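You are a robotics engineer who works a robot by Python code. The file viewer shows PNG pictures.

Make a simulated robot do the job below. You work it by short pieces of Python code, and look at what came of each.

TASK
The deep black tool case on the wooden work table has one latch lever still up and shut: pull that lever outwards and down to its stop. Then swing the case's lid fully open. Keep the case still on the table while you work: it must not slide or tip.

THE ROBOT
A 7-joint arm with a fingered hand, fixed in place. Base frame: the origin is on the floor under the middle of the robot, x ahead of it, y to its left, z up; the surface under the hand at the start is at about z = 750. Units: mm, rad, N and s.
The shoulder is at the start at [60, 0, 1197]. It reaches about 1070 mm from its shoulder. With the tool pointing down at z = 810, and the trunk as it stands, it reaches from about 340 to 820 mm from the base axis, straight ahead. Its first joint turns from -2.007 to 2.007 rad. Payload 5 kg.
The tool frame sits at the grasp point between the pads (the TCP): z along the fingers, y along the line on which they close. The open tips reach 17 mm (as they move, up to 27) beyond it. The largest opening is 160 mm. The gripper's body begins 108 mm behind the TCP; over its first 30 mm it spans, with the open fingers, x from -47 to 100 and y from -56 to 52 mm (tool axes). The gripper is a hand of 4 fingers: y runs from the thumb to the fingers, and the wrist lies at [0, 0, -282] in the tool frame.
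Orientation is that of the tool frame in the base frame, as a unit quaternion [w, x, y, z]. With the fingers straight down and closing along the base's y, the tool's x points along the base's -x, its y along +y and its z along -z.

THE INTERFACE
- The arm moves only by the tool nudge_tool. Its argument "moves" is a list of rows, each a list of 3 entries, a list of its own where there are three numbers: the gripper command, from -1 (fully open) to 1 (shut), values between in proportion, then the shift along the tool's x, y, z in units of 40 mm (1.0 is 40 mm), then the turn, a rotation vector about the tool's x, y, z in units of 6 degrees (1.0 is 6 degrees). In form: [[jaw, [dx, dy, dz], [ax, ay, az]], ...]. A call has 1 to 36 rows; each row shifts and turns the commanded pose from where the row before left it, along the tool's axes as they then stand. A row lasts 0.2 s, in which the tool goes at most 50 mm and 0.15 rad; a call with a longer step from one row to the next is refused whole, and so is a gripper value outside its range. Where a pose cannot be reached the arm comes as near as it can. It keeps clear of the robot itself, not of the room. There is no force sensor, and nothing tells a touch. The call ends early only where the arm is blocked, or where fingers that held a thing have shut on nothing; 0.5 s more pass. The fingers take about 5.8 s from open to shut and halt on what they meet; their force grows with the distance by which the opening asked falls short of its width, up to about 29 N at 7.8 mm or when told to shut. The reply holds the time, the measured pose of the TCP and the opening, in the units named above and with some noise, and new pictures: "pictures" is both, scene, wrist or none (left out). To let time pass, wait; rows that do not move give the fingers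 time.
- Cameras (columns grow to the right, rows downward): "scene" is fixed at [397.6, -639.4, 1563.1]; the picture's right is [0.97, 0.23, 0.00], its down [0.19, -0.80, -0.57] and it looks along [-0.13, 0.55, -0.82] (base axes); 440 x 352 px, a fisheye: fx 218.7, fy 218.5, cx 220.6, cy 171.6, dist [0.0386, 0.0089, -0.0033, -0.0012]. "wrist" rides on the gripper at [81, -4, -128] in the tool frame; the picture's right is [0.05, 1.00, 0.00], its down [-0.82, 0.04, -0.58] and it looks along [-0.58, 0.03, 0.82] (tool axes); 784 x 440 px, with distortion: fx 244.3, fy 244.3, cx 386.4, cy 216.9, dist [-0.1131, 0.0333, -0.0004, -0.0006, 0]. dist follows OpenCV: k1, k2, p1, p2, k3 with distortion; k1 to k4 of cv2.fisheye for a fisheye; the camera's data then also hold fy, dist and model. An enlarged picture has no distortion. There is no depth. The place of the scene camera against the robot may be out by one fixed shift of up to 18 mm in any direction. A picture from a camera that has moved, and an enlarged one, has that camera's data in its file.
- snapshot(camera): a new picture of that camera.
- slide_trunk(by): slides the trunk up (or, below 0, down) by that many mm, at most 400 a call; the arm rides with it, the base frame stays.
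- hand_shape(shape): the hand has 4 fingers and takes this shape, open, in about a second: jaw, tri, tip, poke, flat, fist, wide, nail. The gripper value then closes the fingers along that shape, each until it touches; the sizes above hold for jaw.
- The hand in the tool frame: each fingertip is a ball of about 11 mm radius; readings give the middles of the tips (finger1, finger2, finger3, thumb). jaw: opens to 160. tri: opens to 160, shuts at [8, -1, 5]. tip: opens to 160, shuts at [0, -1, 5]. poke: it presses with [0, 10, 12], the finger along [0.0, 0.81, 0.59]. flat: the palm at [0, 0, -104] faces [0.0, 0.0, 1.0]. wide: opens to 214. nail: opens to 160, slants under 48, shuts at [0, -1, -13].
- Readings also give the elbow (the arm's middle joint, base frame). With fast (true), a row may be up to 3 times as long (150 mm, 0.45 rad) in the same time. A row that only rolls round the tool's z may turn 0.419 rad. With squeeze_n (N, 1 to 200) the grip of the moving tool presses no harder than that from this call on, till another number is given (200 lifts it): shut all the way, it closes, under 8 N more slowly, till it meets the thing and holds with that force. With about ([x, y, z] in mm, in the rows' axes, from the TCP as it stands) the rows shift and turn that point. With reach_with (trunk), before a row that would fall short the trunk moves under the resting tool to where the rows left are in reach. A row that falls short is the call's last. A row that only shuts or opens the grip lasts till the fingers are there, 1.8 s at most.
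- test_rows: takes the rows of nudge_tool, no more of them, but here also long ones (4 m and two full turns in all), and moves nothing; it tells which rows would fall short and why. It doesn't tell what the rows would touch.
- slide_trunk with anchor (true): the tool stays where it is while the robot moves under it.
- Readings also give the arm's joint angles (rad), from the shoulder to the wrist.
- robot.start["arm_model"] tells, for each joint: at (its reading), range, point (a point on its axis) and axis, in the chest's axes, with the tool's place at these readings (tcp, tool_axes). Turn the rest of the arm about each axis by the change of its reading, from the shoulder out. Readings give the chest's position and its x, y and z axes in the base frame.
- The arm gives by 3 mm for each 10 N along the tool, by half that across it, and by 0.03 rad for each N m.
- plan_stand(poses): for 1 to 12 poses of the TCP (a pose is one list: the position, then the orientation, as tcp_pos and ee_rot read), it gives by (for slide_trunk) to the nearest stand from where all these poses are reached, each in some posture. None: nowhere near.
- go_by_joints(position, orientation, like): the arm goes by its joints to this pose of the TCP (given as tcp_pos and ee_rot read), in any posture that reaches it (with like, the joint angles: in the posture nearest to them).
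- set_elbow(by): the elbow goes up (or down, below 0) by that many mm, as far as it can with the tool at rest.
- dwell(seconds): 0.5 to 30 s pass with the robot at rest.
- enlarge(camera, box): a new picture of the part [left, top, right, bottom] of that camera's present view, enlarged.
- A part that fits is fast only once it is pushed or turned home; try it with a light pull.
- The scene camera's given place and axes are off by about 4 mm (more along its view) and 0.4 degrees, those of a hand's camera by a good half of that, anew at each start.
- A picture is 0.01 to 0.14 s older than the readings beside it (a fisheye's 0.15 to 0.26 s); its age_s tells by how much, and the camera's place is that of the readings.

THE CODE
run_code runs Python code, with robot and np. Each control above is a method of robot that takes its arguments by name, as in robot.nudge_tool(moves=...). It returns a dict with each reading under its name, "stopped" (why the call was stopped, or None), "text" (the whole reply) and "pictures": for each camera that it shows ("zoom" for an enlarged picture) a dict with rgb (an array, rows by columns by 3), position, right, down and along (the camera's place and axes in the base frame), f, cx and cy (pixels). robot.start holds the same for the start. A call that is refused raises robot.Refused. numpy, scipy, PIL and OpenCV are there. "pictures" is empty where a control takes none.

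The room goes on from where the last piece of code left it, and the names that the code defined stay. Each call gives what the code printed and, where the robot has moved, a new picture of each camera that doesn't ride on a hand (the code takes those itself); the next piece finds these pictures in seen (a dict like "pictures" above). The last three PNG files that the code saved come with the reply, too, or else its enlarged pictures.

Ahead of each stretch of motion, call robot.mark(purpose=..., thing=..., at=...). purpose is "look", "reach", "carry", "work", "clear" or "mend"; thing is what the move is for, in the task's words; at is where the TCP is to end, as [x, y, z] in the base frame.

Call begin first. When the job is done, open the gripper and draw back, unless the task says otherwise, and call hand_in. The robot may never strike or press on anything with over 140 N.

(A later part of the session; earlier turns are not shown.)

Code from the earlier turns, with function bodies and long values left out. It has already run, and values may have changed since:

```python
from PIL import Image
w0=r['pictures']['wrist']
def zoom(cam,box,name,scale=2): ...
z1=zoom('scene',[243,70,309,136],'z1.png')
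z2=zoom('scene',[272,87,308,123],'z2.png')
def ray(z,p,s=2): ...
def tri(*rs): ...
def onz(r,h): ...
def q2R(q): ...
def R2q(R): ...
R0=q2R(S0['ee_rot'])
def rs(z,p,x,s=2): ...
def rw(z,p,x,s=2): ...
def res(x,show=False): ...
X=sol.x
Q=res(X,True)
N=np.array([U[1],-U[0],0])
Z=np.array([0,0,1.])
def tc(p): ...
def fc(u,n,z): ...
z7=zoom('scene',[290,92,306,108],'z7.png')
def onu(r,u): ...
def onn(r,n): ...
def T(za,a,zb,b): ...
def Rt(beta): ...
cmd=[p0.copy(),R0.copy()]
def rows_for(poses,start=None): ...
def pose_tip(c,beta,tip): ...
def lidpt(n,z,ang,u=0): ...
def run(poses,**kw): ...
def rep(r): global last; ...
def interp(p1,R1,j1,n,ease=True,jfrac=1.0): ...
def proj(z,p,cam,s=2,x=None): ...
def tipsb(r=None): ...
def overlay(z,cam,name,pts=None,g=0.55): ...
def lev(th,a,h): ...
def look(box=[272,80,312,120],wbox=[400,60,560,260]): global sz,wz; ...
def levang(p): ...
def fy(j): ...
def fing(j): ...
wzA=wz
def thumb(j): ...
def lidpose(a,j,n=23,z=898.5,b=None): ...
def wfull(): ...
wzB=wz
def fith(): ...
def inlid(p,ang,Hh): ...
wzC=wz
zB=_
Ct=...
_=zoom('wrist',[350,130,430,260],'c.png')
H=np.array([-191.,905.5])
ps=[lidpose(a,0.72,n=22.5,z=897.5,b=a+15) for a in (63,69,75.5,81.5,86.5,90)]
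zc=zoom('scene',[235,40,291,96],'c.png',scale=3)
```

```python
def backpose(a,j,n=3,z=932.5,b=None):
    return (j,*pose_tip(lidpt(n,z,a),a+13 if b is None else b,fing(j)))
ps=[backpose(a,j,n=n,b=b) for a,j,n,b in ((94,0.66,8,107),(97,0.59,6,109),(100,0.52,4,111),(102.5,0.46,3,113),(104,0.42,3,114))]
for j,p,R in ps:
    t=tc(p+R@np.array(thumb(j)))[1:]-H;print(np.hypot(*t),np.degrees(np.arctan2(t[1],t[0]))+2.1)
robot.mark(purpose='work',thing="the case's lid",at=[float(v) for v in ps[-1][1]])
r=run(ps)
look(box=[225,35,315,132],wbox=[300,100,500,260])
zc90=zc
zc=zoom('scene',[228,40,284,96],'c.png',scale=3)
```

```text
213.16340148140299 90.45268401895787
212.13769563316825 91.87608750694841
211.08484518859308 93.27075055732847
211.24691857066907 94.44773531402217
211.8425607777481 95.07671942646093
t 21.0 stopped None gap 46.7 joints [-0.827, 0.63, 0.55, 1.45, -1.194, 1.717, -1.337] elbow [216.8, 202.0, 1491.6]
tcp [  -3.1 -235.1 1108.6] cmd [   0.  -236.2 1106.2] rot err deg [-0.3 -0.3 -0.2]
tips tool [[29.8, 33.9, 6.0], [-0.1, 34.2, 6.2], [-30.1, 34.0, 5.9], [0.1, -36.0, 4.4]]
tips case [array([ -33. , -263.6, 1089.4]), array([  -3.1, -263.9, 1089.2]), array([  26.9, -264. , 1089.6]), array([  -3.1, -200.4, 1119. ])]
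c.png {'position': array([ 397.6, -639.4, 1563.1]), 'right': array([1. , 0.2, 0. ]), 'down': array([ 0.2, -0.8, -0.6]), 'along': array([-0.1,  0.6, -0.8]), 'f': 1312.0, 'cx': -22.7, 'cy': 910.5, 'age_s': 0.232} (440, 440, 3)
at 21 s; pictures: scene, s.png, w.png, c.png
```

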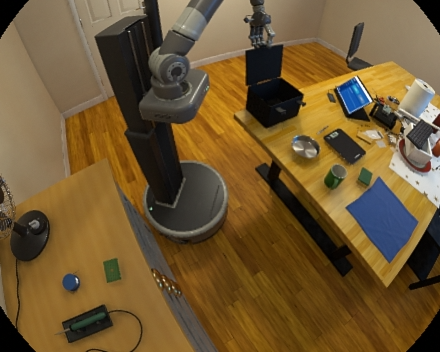

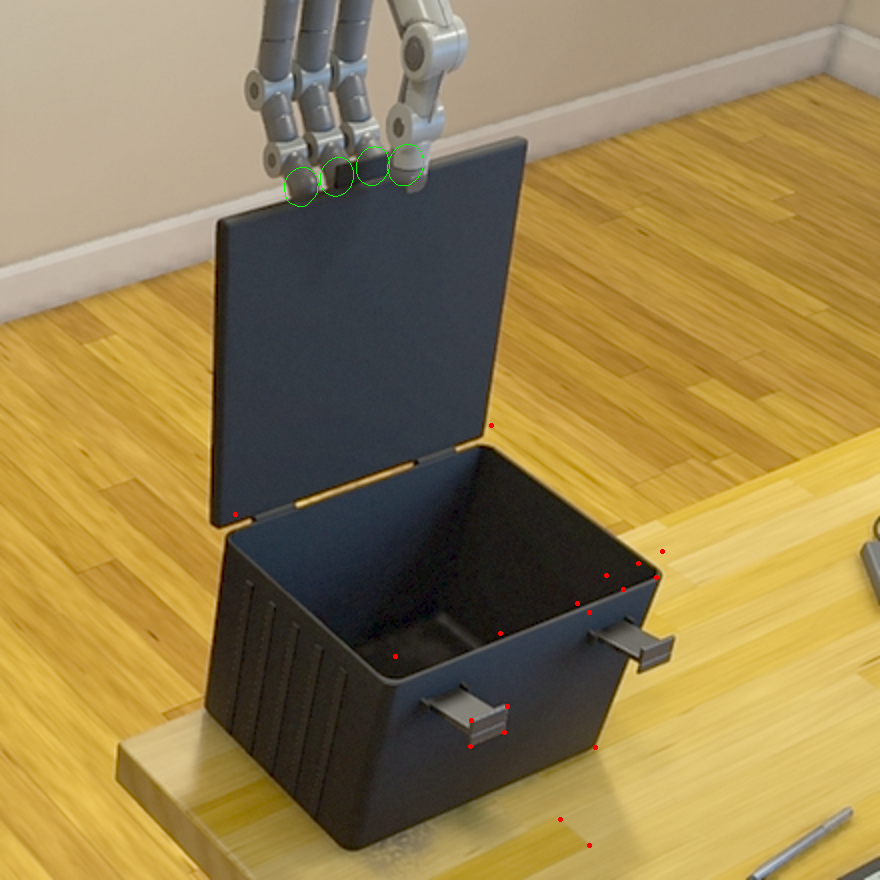

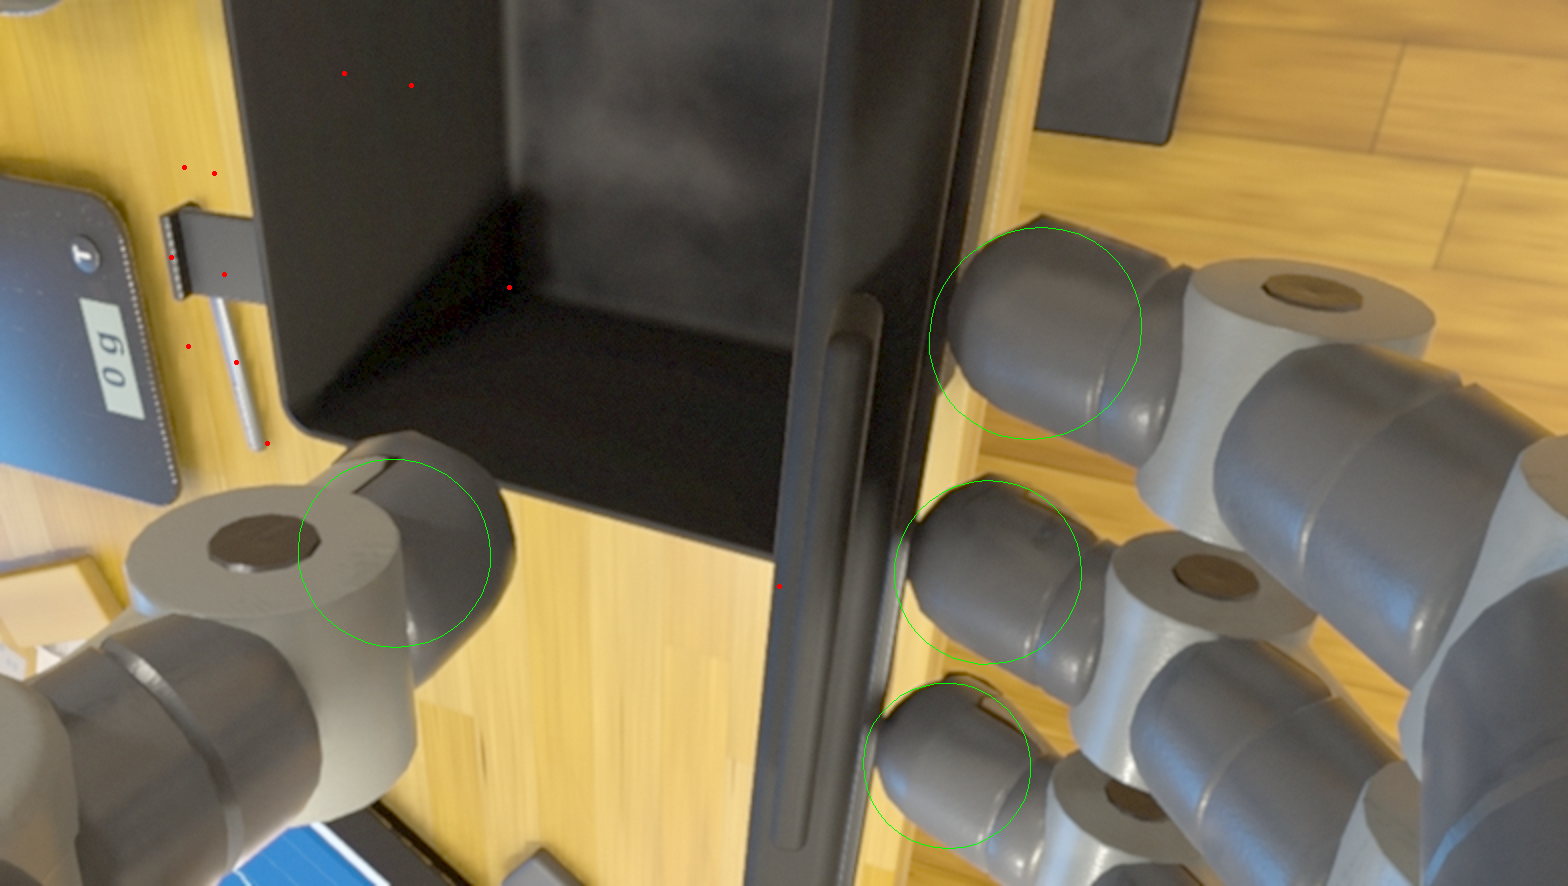

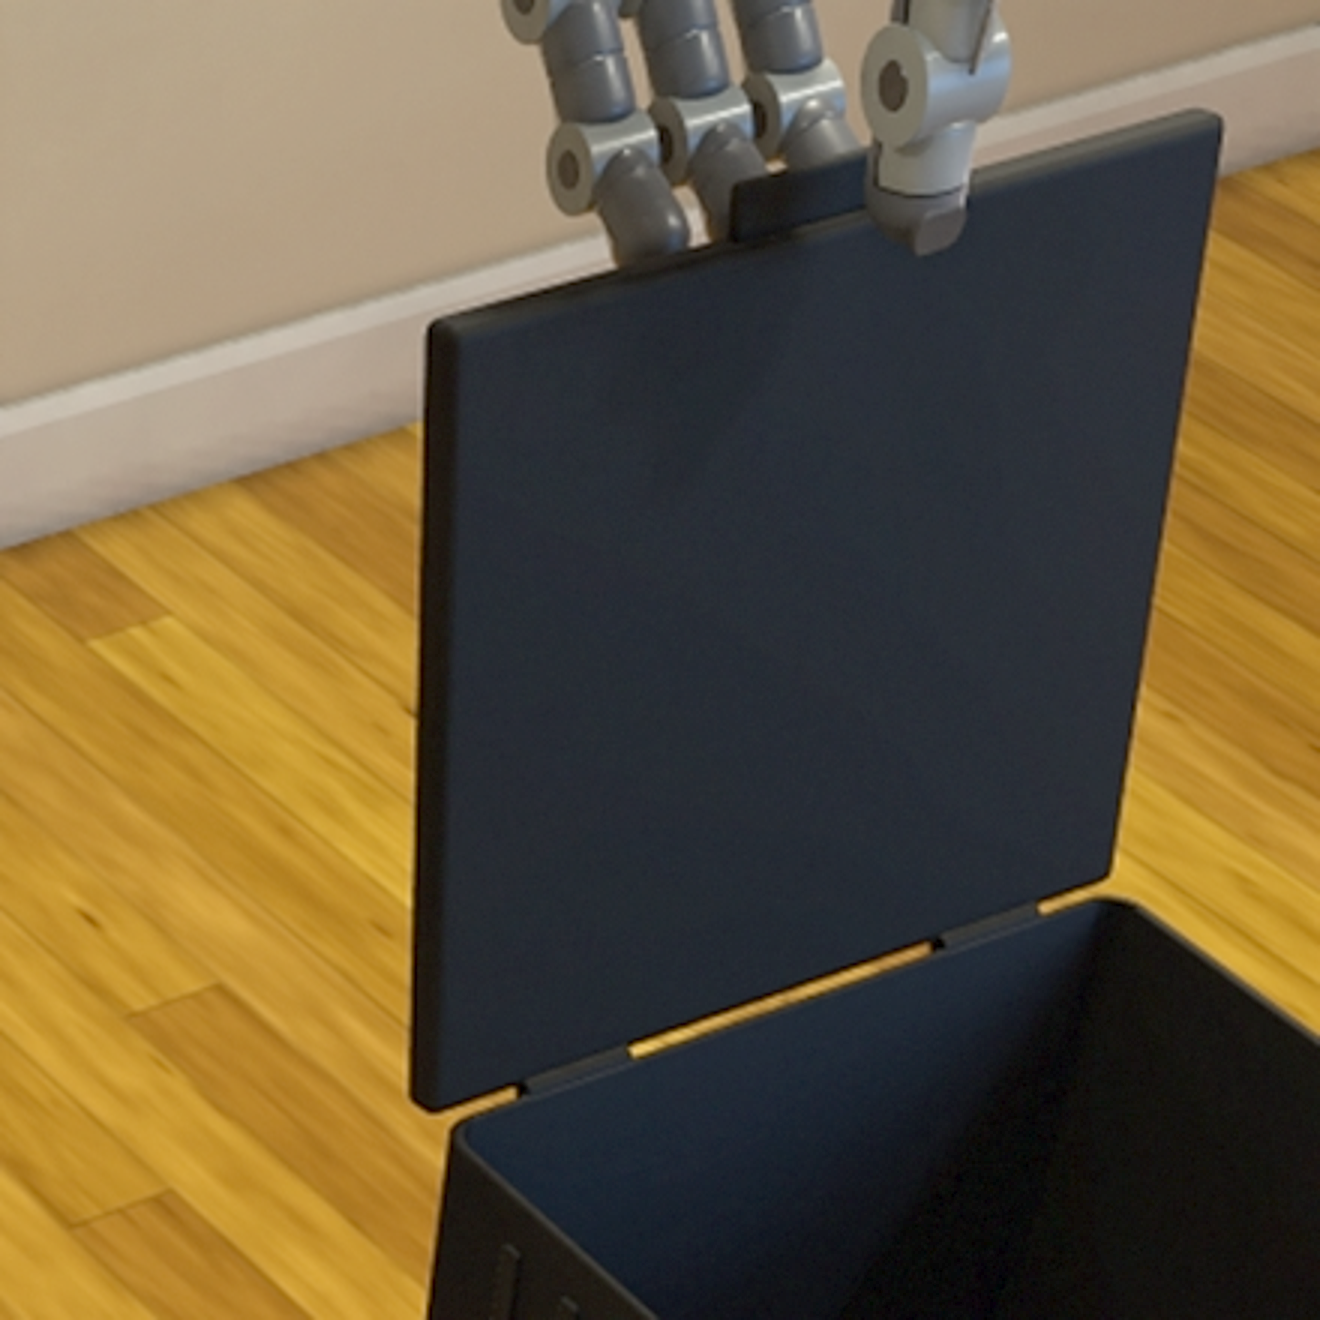

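```python
ps=[backpose(a,j,n=n,b=b) for a,j,n,b in ((106,0.35,2,115),(109,0.28,1,116.5),(112,0.21,0,118),(115,0.14,0,119.5),(118,0.07,0,121),(120.5,0.0,0,122),(122,-0.06,0,122.5))]
for j,p,R in ps:
    t=tc(p+R@np.array(thumb(j)))[1:]-H;print(np.hypot(*t),np.degrees(np.arctan2(t[1],t[0]))+2.1)
robot.mark(purpose='work',thing="the case's lid",at=[float(v) for v in ps[-1][1]])
r=run(ps)
look(box=[225,35,315,132],wbox=[280,100,520,260])
zc104=zc
zc=zoom('scene',[228,40,284,96],'c.png',scale=3)
```

```text
211.74691506161668 95.4781634462816
210.98558649749 96.78866392865112
210.11695668862004 98.07010214190049
210.09805588010914 99.40432839697783
209.96200521372336 100.72276365346853
209.71092108889695 101.524228318728
209.89500345021332 101.61325953664705
t 22.9 stopped None gap 83.7 joints [-1.021, 0.749, 0.459, 1.33, -1.344, 1.88, -1.319] elbow [197.9, 254.7, 1458.9]
tcp [  -2.7 -274.3 1087.7] cmd [   0.  -274.1 1086.4] rot err deg [-0.1 -0.2  0.1]
tips tool [[29.7, 53.2, 5.8], [-0.4, 52.3, 6.0], [-30.8, 52.9, 5.7], [0.2, -54.5, 3.8]]
tips case [array([ -32.3, -316.1, 1054.2]), array([  -2.2, -315.3, 1054.6]), array([  28.2, -315.9, 1054.7]), array([  -2.9, -226.2, 1113.7])]
c.png {'position': array([ 397.6, -639.4, 1563.1]), 'right': array([1. , 0.2, 0. ]), 'down': array([ 0.2, -0.8, -0.6]), 'along': array([-0.1,  0.6, -0.8]), 'f': 1312.0, 'cx': -22.7, 'cy': 910.5, 'age_s': 0.24} (440, 440, 3)
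at 23 s; pictures: scene, s.png, w.png, c.png
```

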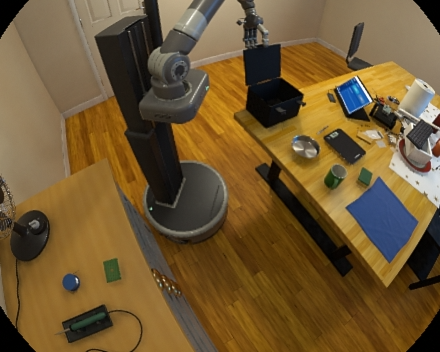

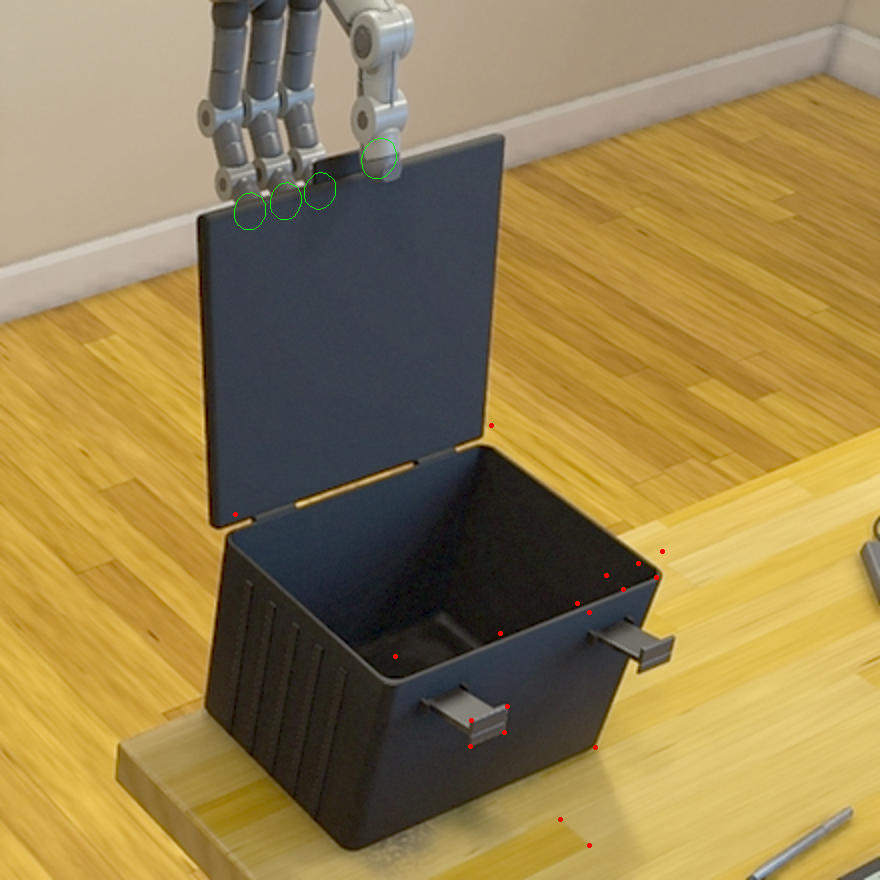

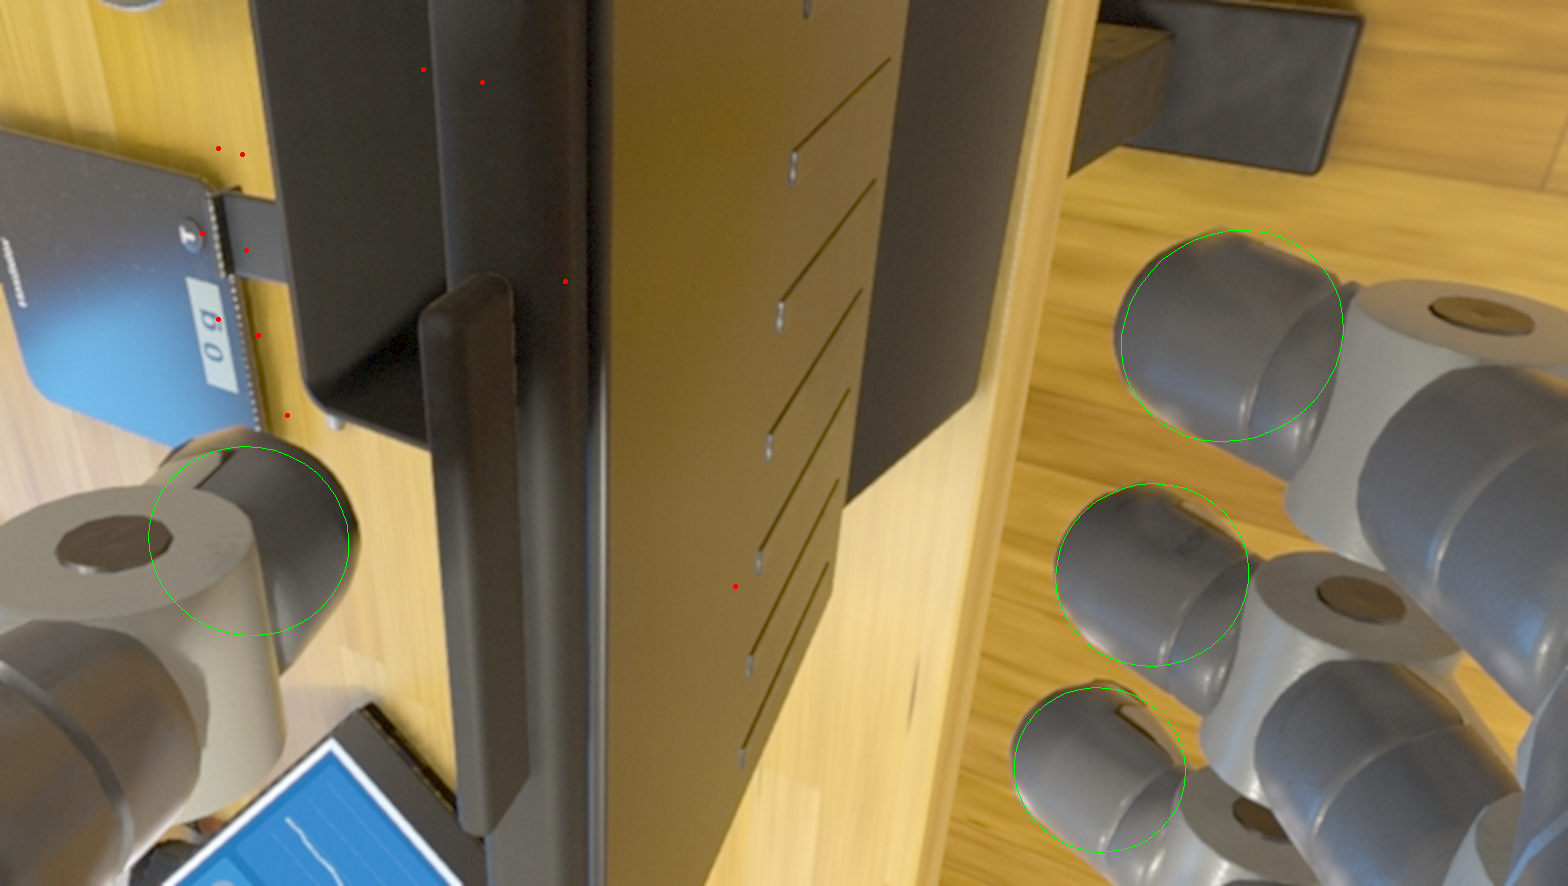

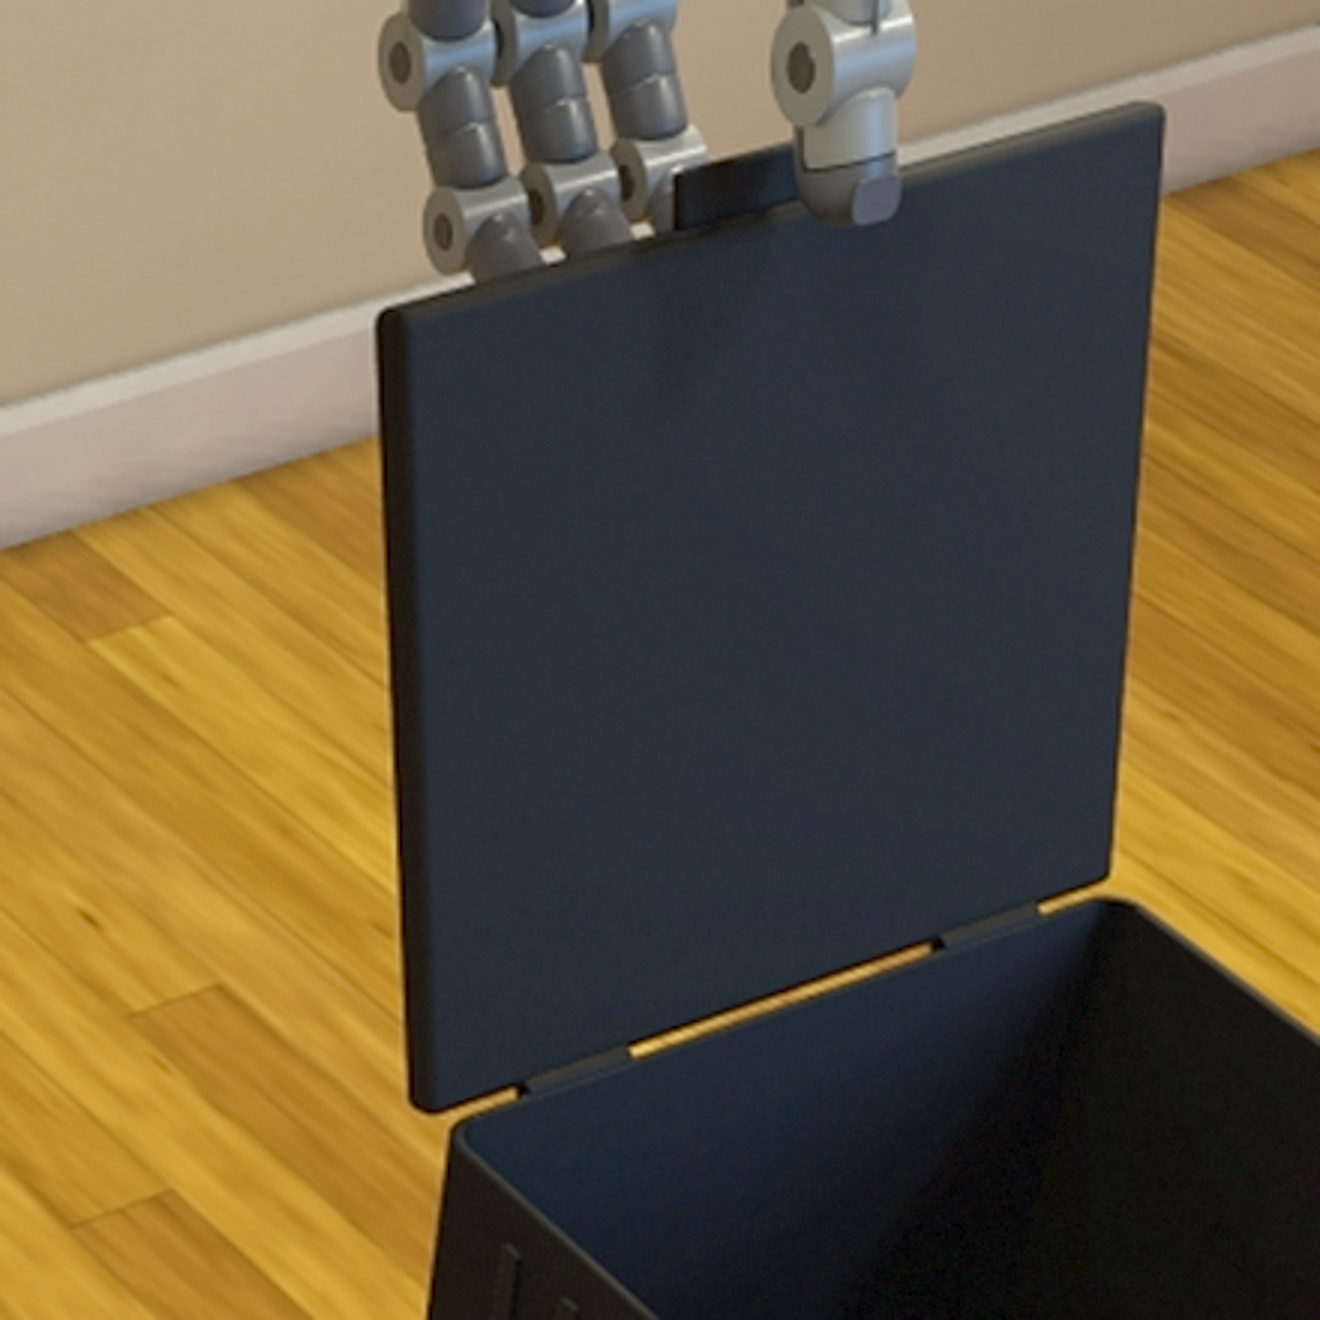

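```python
for z,a,b in ((zc90,(385,392),(1143,172)),(zc104,(455,337),(1220,125)),(zc,(407,322),(1162,114))):
    out=[]
    for px,u in ((a,-122),(b,124)):
        p=onu(rs(z,px,X,3),u);out.append((p,round(np.hypot(*(p[1:]-H)),1),round(np.degrees(np.arctan2(p[2]-H[1],p[1]-H[0])),1)))
    print(out)
for px,u in (((486,832),34),((462,318),-34.5)):
    p=onu(rw(wz,px,X),u);print(p,np.hypot(*(p[1:]-H)),np.degrees(np.arctan2(p[2]-H[1],p[1]-H[0]))-2.7)
zc2=robot.enlarge(camera='scene',box=[228,40,284,96])['pictures']['zoom']
print(np.abs(zc2['rgb'].astype(int)-zc['rgb']).max(axis=2).__gt__(40).sum())
```

```text
[(array([-122. , -194.3, 1102.7]), np.float64(197.2), np.float64(91.0)), (array([ 124. , -196.8, 1101.4]), np.float64(196.0), np.float64(91.7))]
[(array([-122. , -223.2, 1100.6]), np.float64(197.8), np.float64(99.4)), (array([ 124. , -224. , 1098.8]), np.float64(196.1), np.float64(99.7))]
[(array([-122. , -243.4, 1096.3]), np.float64(197.9), np.float64(105.3)), (array([ 124. , -245.5, 1094. ]), np.float64(196.2), np.float64(106.1))]
[  34.  -253.3 1106.6] 210.46746416057815 104.50380737524911
[ -34.5 -254.  1105.7] 209.90203969047232 104.75687378165874
0
at 23 s; pictures: 074_zoom.png
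```

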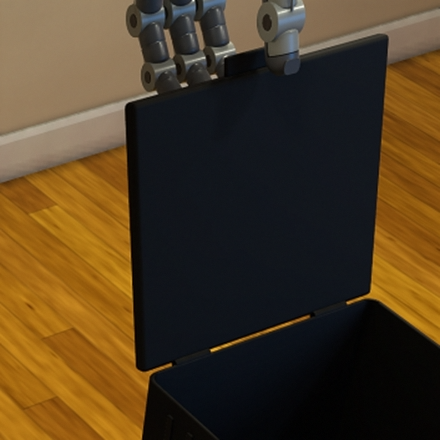

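```python
z=wzC;C=np.array([z['right'],z['down'],z['along']]).T
for px,xx in (((800,848),-37),((865,340),31.5)):
    d=Ct@C.T@ray(z,px)[1];o=np.array([81,-4,-128.]);t=o+d*(xx-o[0])/d[0]
    p=tc(fc(-3.1,-235.1,1108.6)+Rt(114)@t);print(p,np.degrees(np.arctan2(p[2]-H[1],p[1]-H[0]))-2.7)
pout=fc(*tc(cmd[0]))+130*Z-15*N
ps=interp(pout,Rt(112),-0.65,9)
for j,p,R in ps:
    print(inlid(p+R@np.array(thumb(j)),105,H),inlid(p+R@np.array(fing(j)),105,H))
print(robot.test_rows(moves=rows_for(ps))['text'])
```

```text
[  33.9 -250.3 1107.4] 103.68180568512872
[ -34.6 -249.6 1105. ] 103.67774158596058
[ 22.3 882.3] [-12.8 989.2]
[ 33.4 877.9] [ -1.5 990.4]
[ 49.8 872.5] [ 16.3 990.9]
[ 69.7 866.5] [ 38.6 990.9]
[ 90.7 860.3] [ 62.4 990.8]
[110.2 854.3] [ 85.  990.8]
[126.1 849. ] [103.5 991.2]
[136.5 844.6] [115.5 992.4]
[140.3 841.4] [119.5 994.5]
every row is in reach
fingertips at the last pose, as now bent (base frame): [[271.0, 542.0, 1192.0], [293.0, 562.0, 1193.0], [314.0, 583.0, 1193.0], [361.0, 490.0, 1235.0]]
at 23 s; pictures: scene
```

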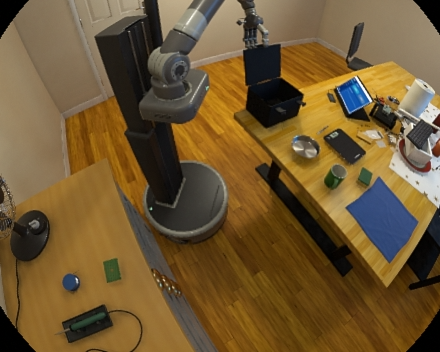

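```python
robot.mark(purpose='clear',thing="the case's lid",at=[float(v) for v in ps[-1][1]])
r=run(ps)
sz=robot.enlarge(camera='scene',box=[220,15,320,132])['pictures']['zoom'];overlay(sz,'scene','s.png',pts=[Q[k] for k in ('botR','oTL','oTR','oBL','oBR')])
zf=robot.enlarge(camera='scene',box=[243,70,309,136])['pictures']['zoom']
a=np.concatenate([z1['rgb'],zf['rgb']],axis=1)/255.
Image.fromarray((255*a**0.55).astype(np.uint8)).resize((1760,880),Image.BICUBIC).save('b.png')
zl=zoom('scene',[272,80,312,120],'c.png')
```

```text
t 25.1 stopped None gap 130.8 joints [-0.967, 0.607, 0.499, 1.162, -1.279, 2.063, -1.599] elbow [185.7, 216.0, 1493.4]
tcp [  -1.4 -286.5 1217.9] cmd [  -0.  -289.1 1216.4] rot err deg [ 0.2 -0.3 -0.2]
tips tool [[30.0, 75.7, 6.8], [0.2, 75.6, 7.0], [-29.8, 76.8, 7.0], [-0.3, -78.7, 4.1]]
tips case [array([ -31.7, -353.9, 1182.9]), array([  -1.9, -353.9, 1182.9]), array([  28.1, -355.1, 1182.5]), array([  -0.9, -212.1, 1243.8])]
c.png {'position': array([ 397.6, -639.4, 1563.1]), 'right': array([1. , 0.2, 0. ]), 'down': array([ 0.2, -0.8, -0.6]), 'along': array([-0.1,  0.6, -0.8]), 'f': 1641.4, 'cx': -362.5, 'cy': 804.0, 'age_s': 0.248} (440, 440, 3)
at 25 s; pictures: scene, s.png, b.png, c.png
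```

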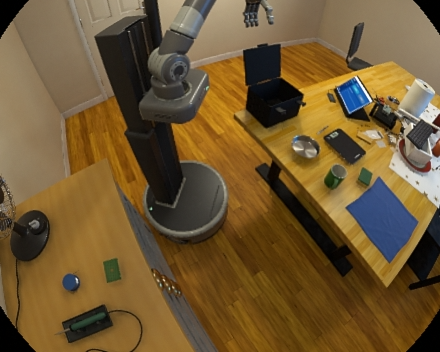

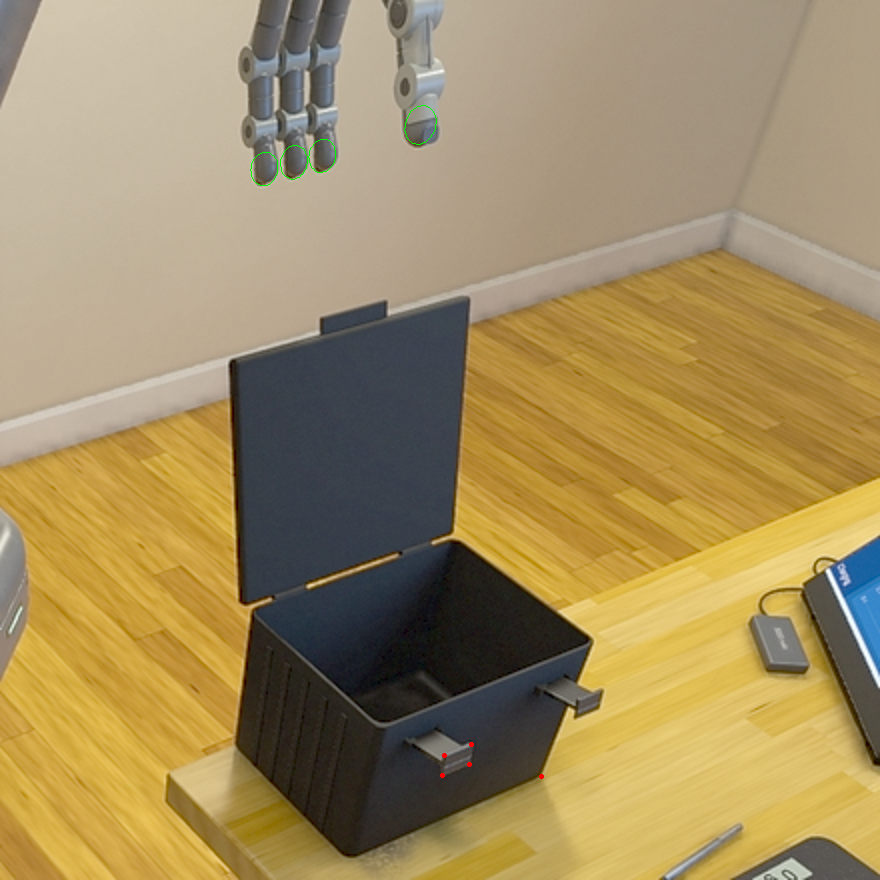

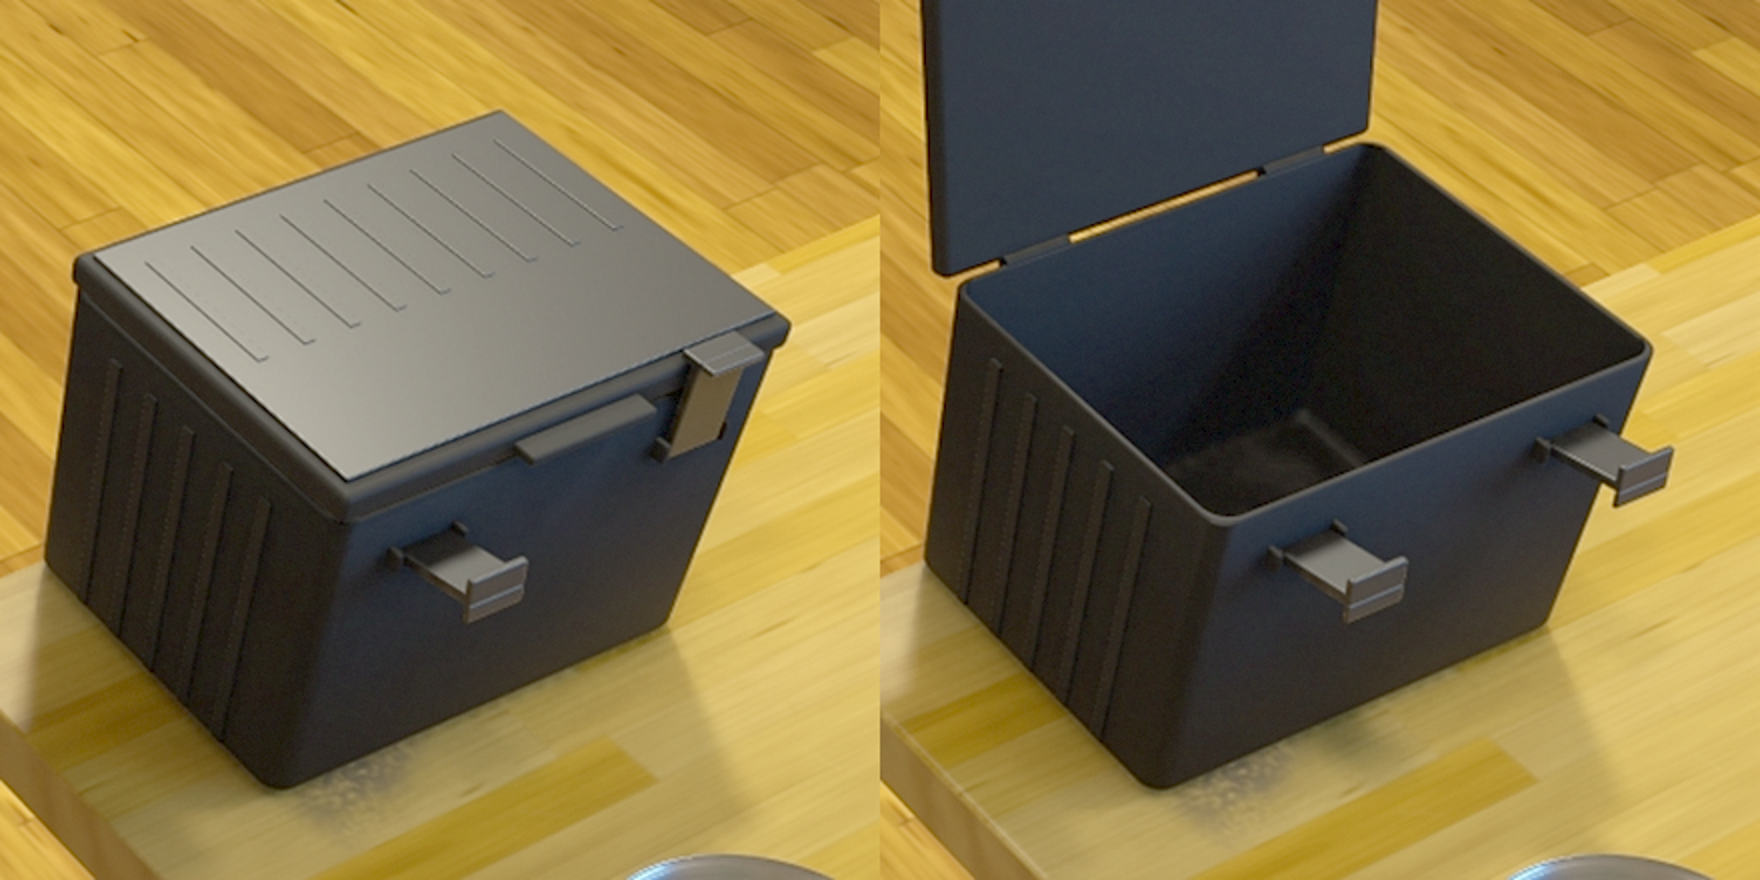

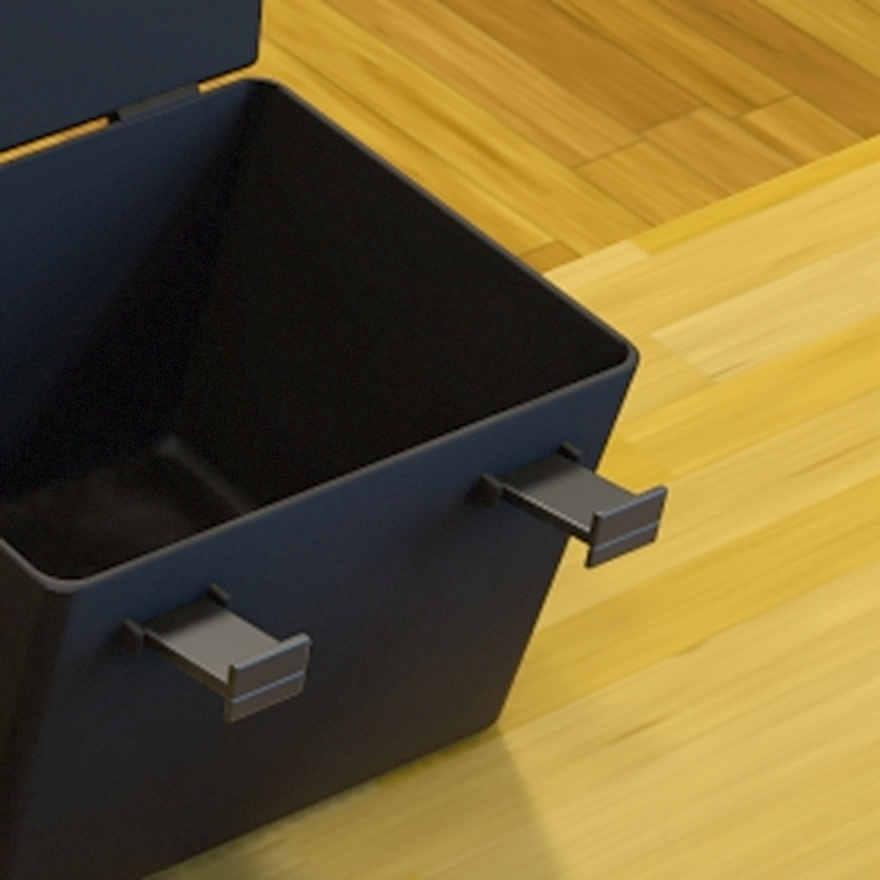

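Request:
hand_in()

```text
Handed in.
```

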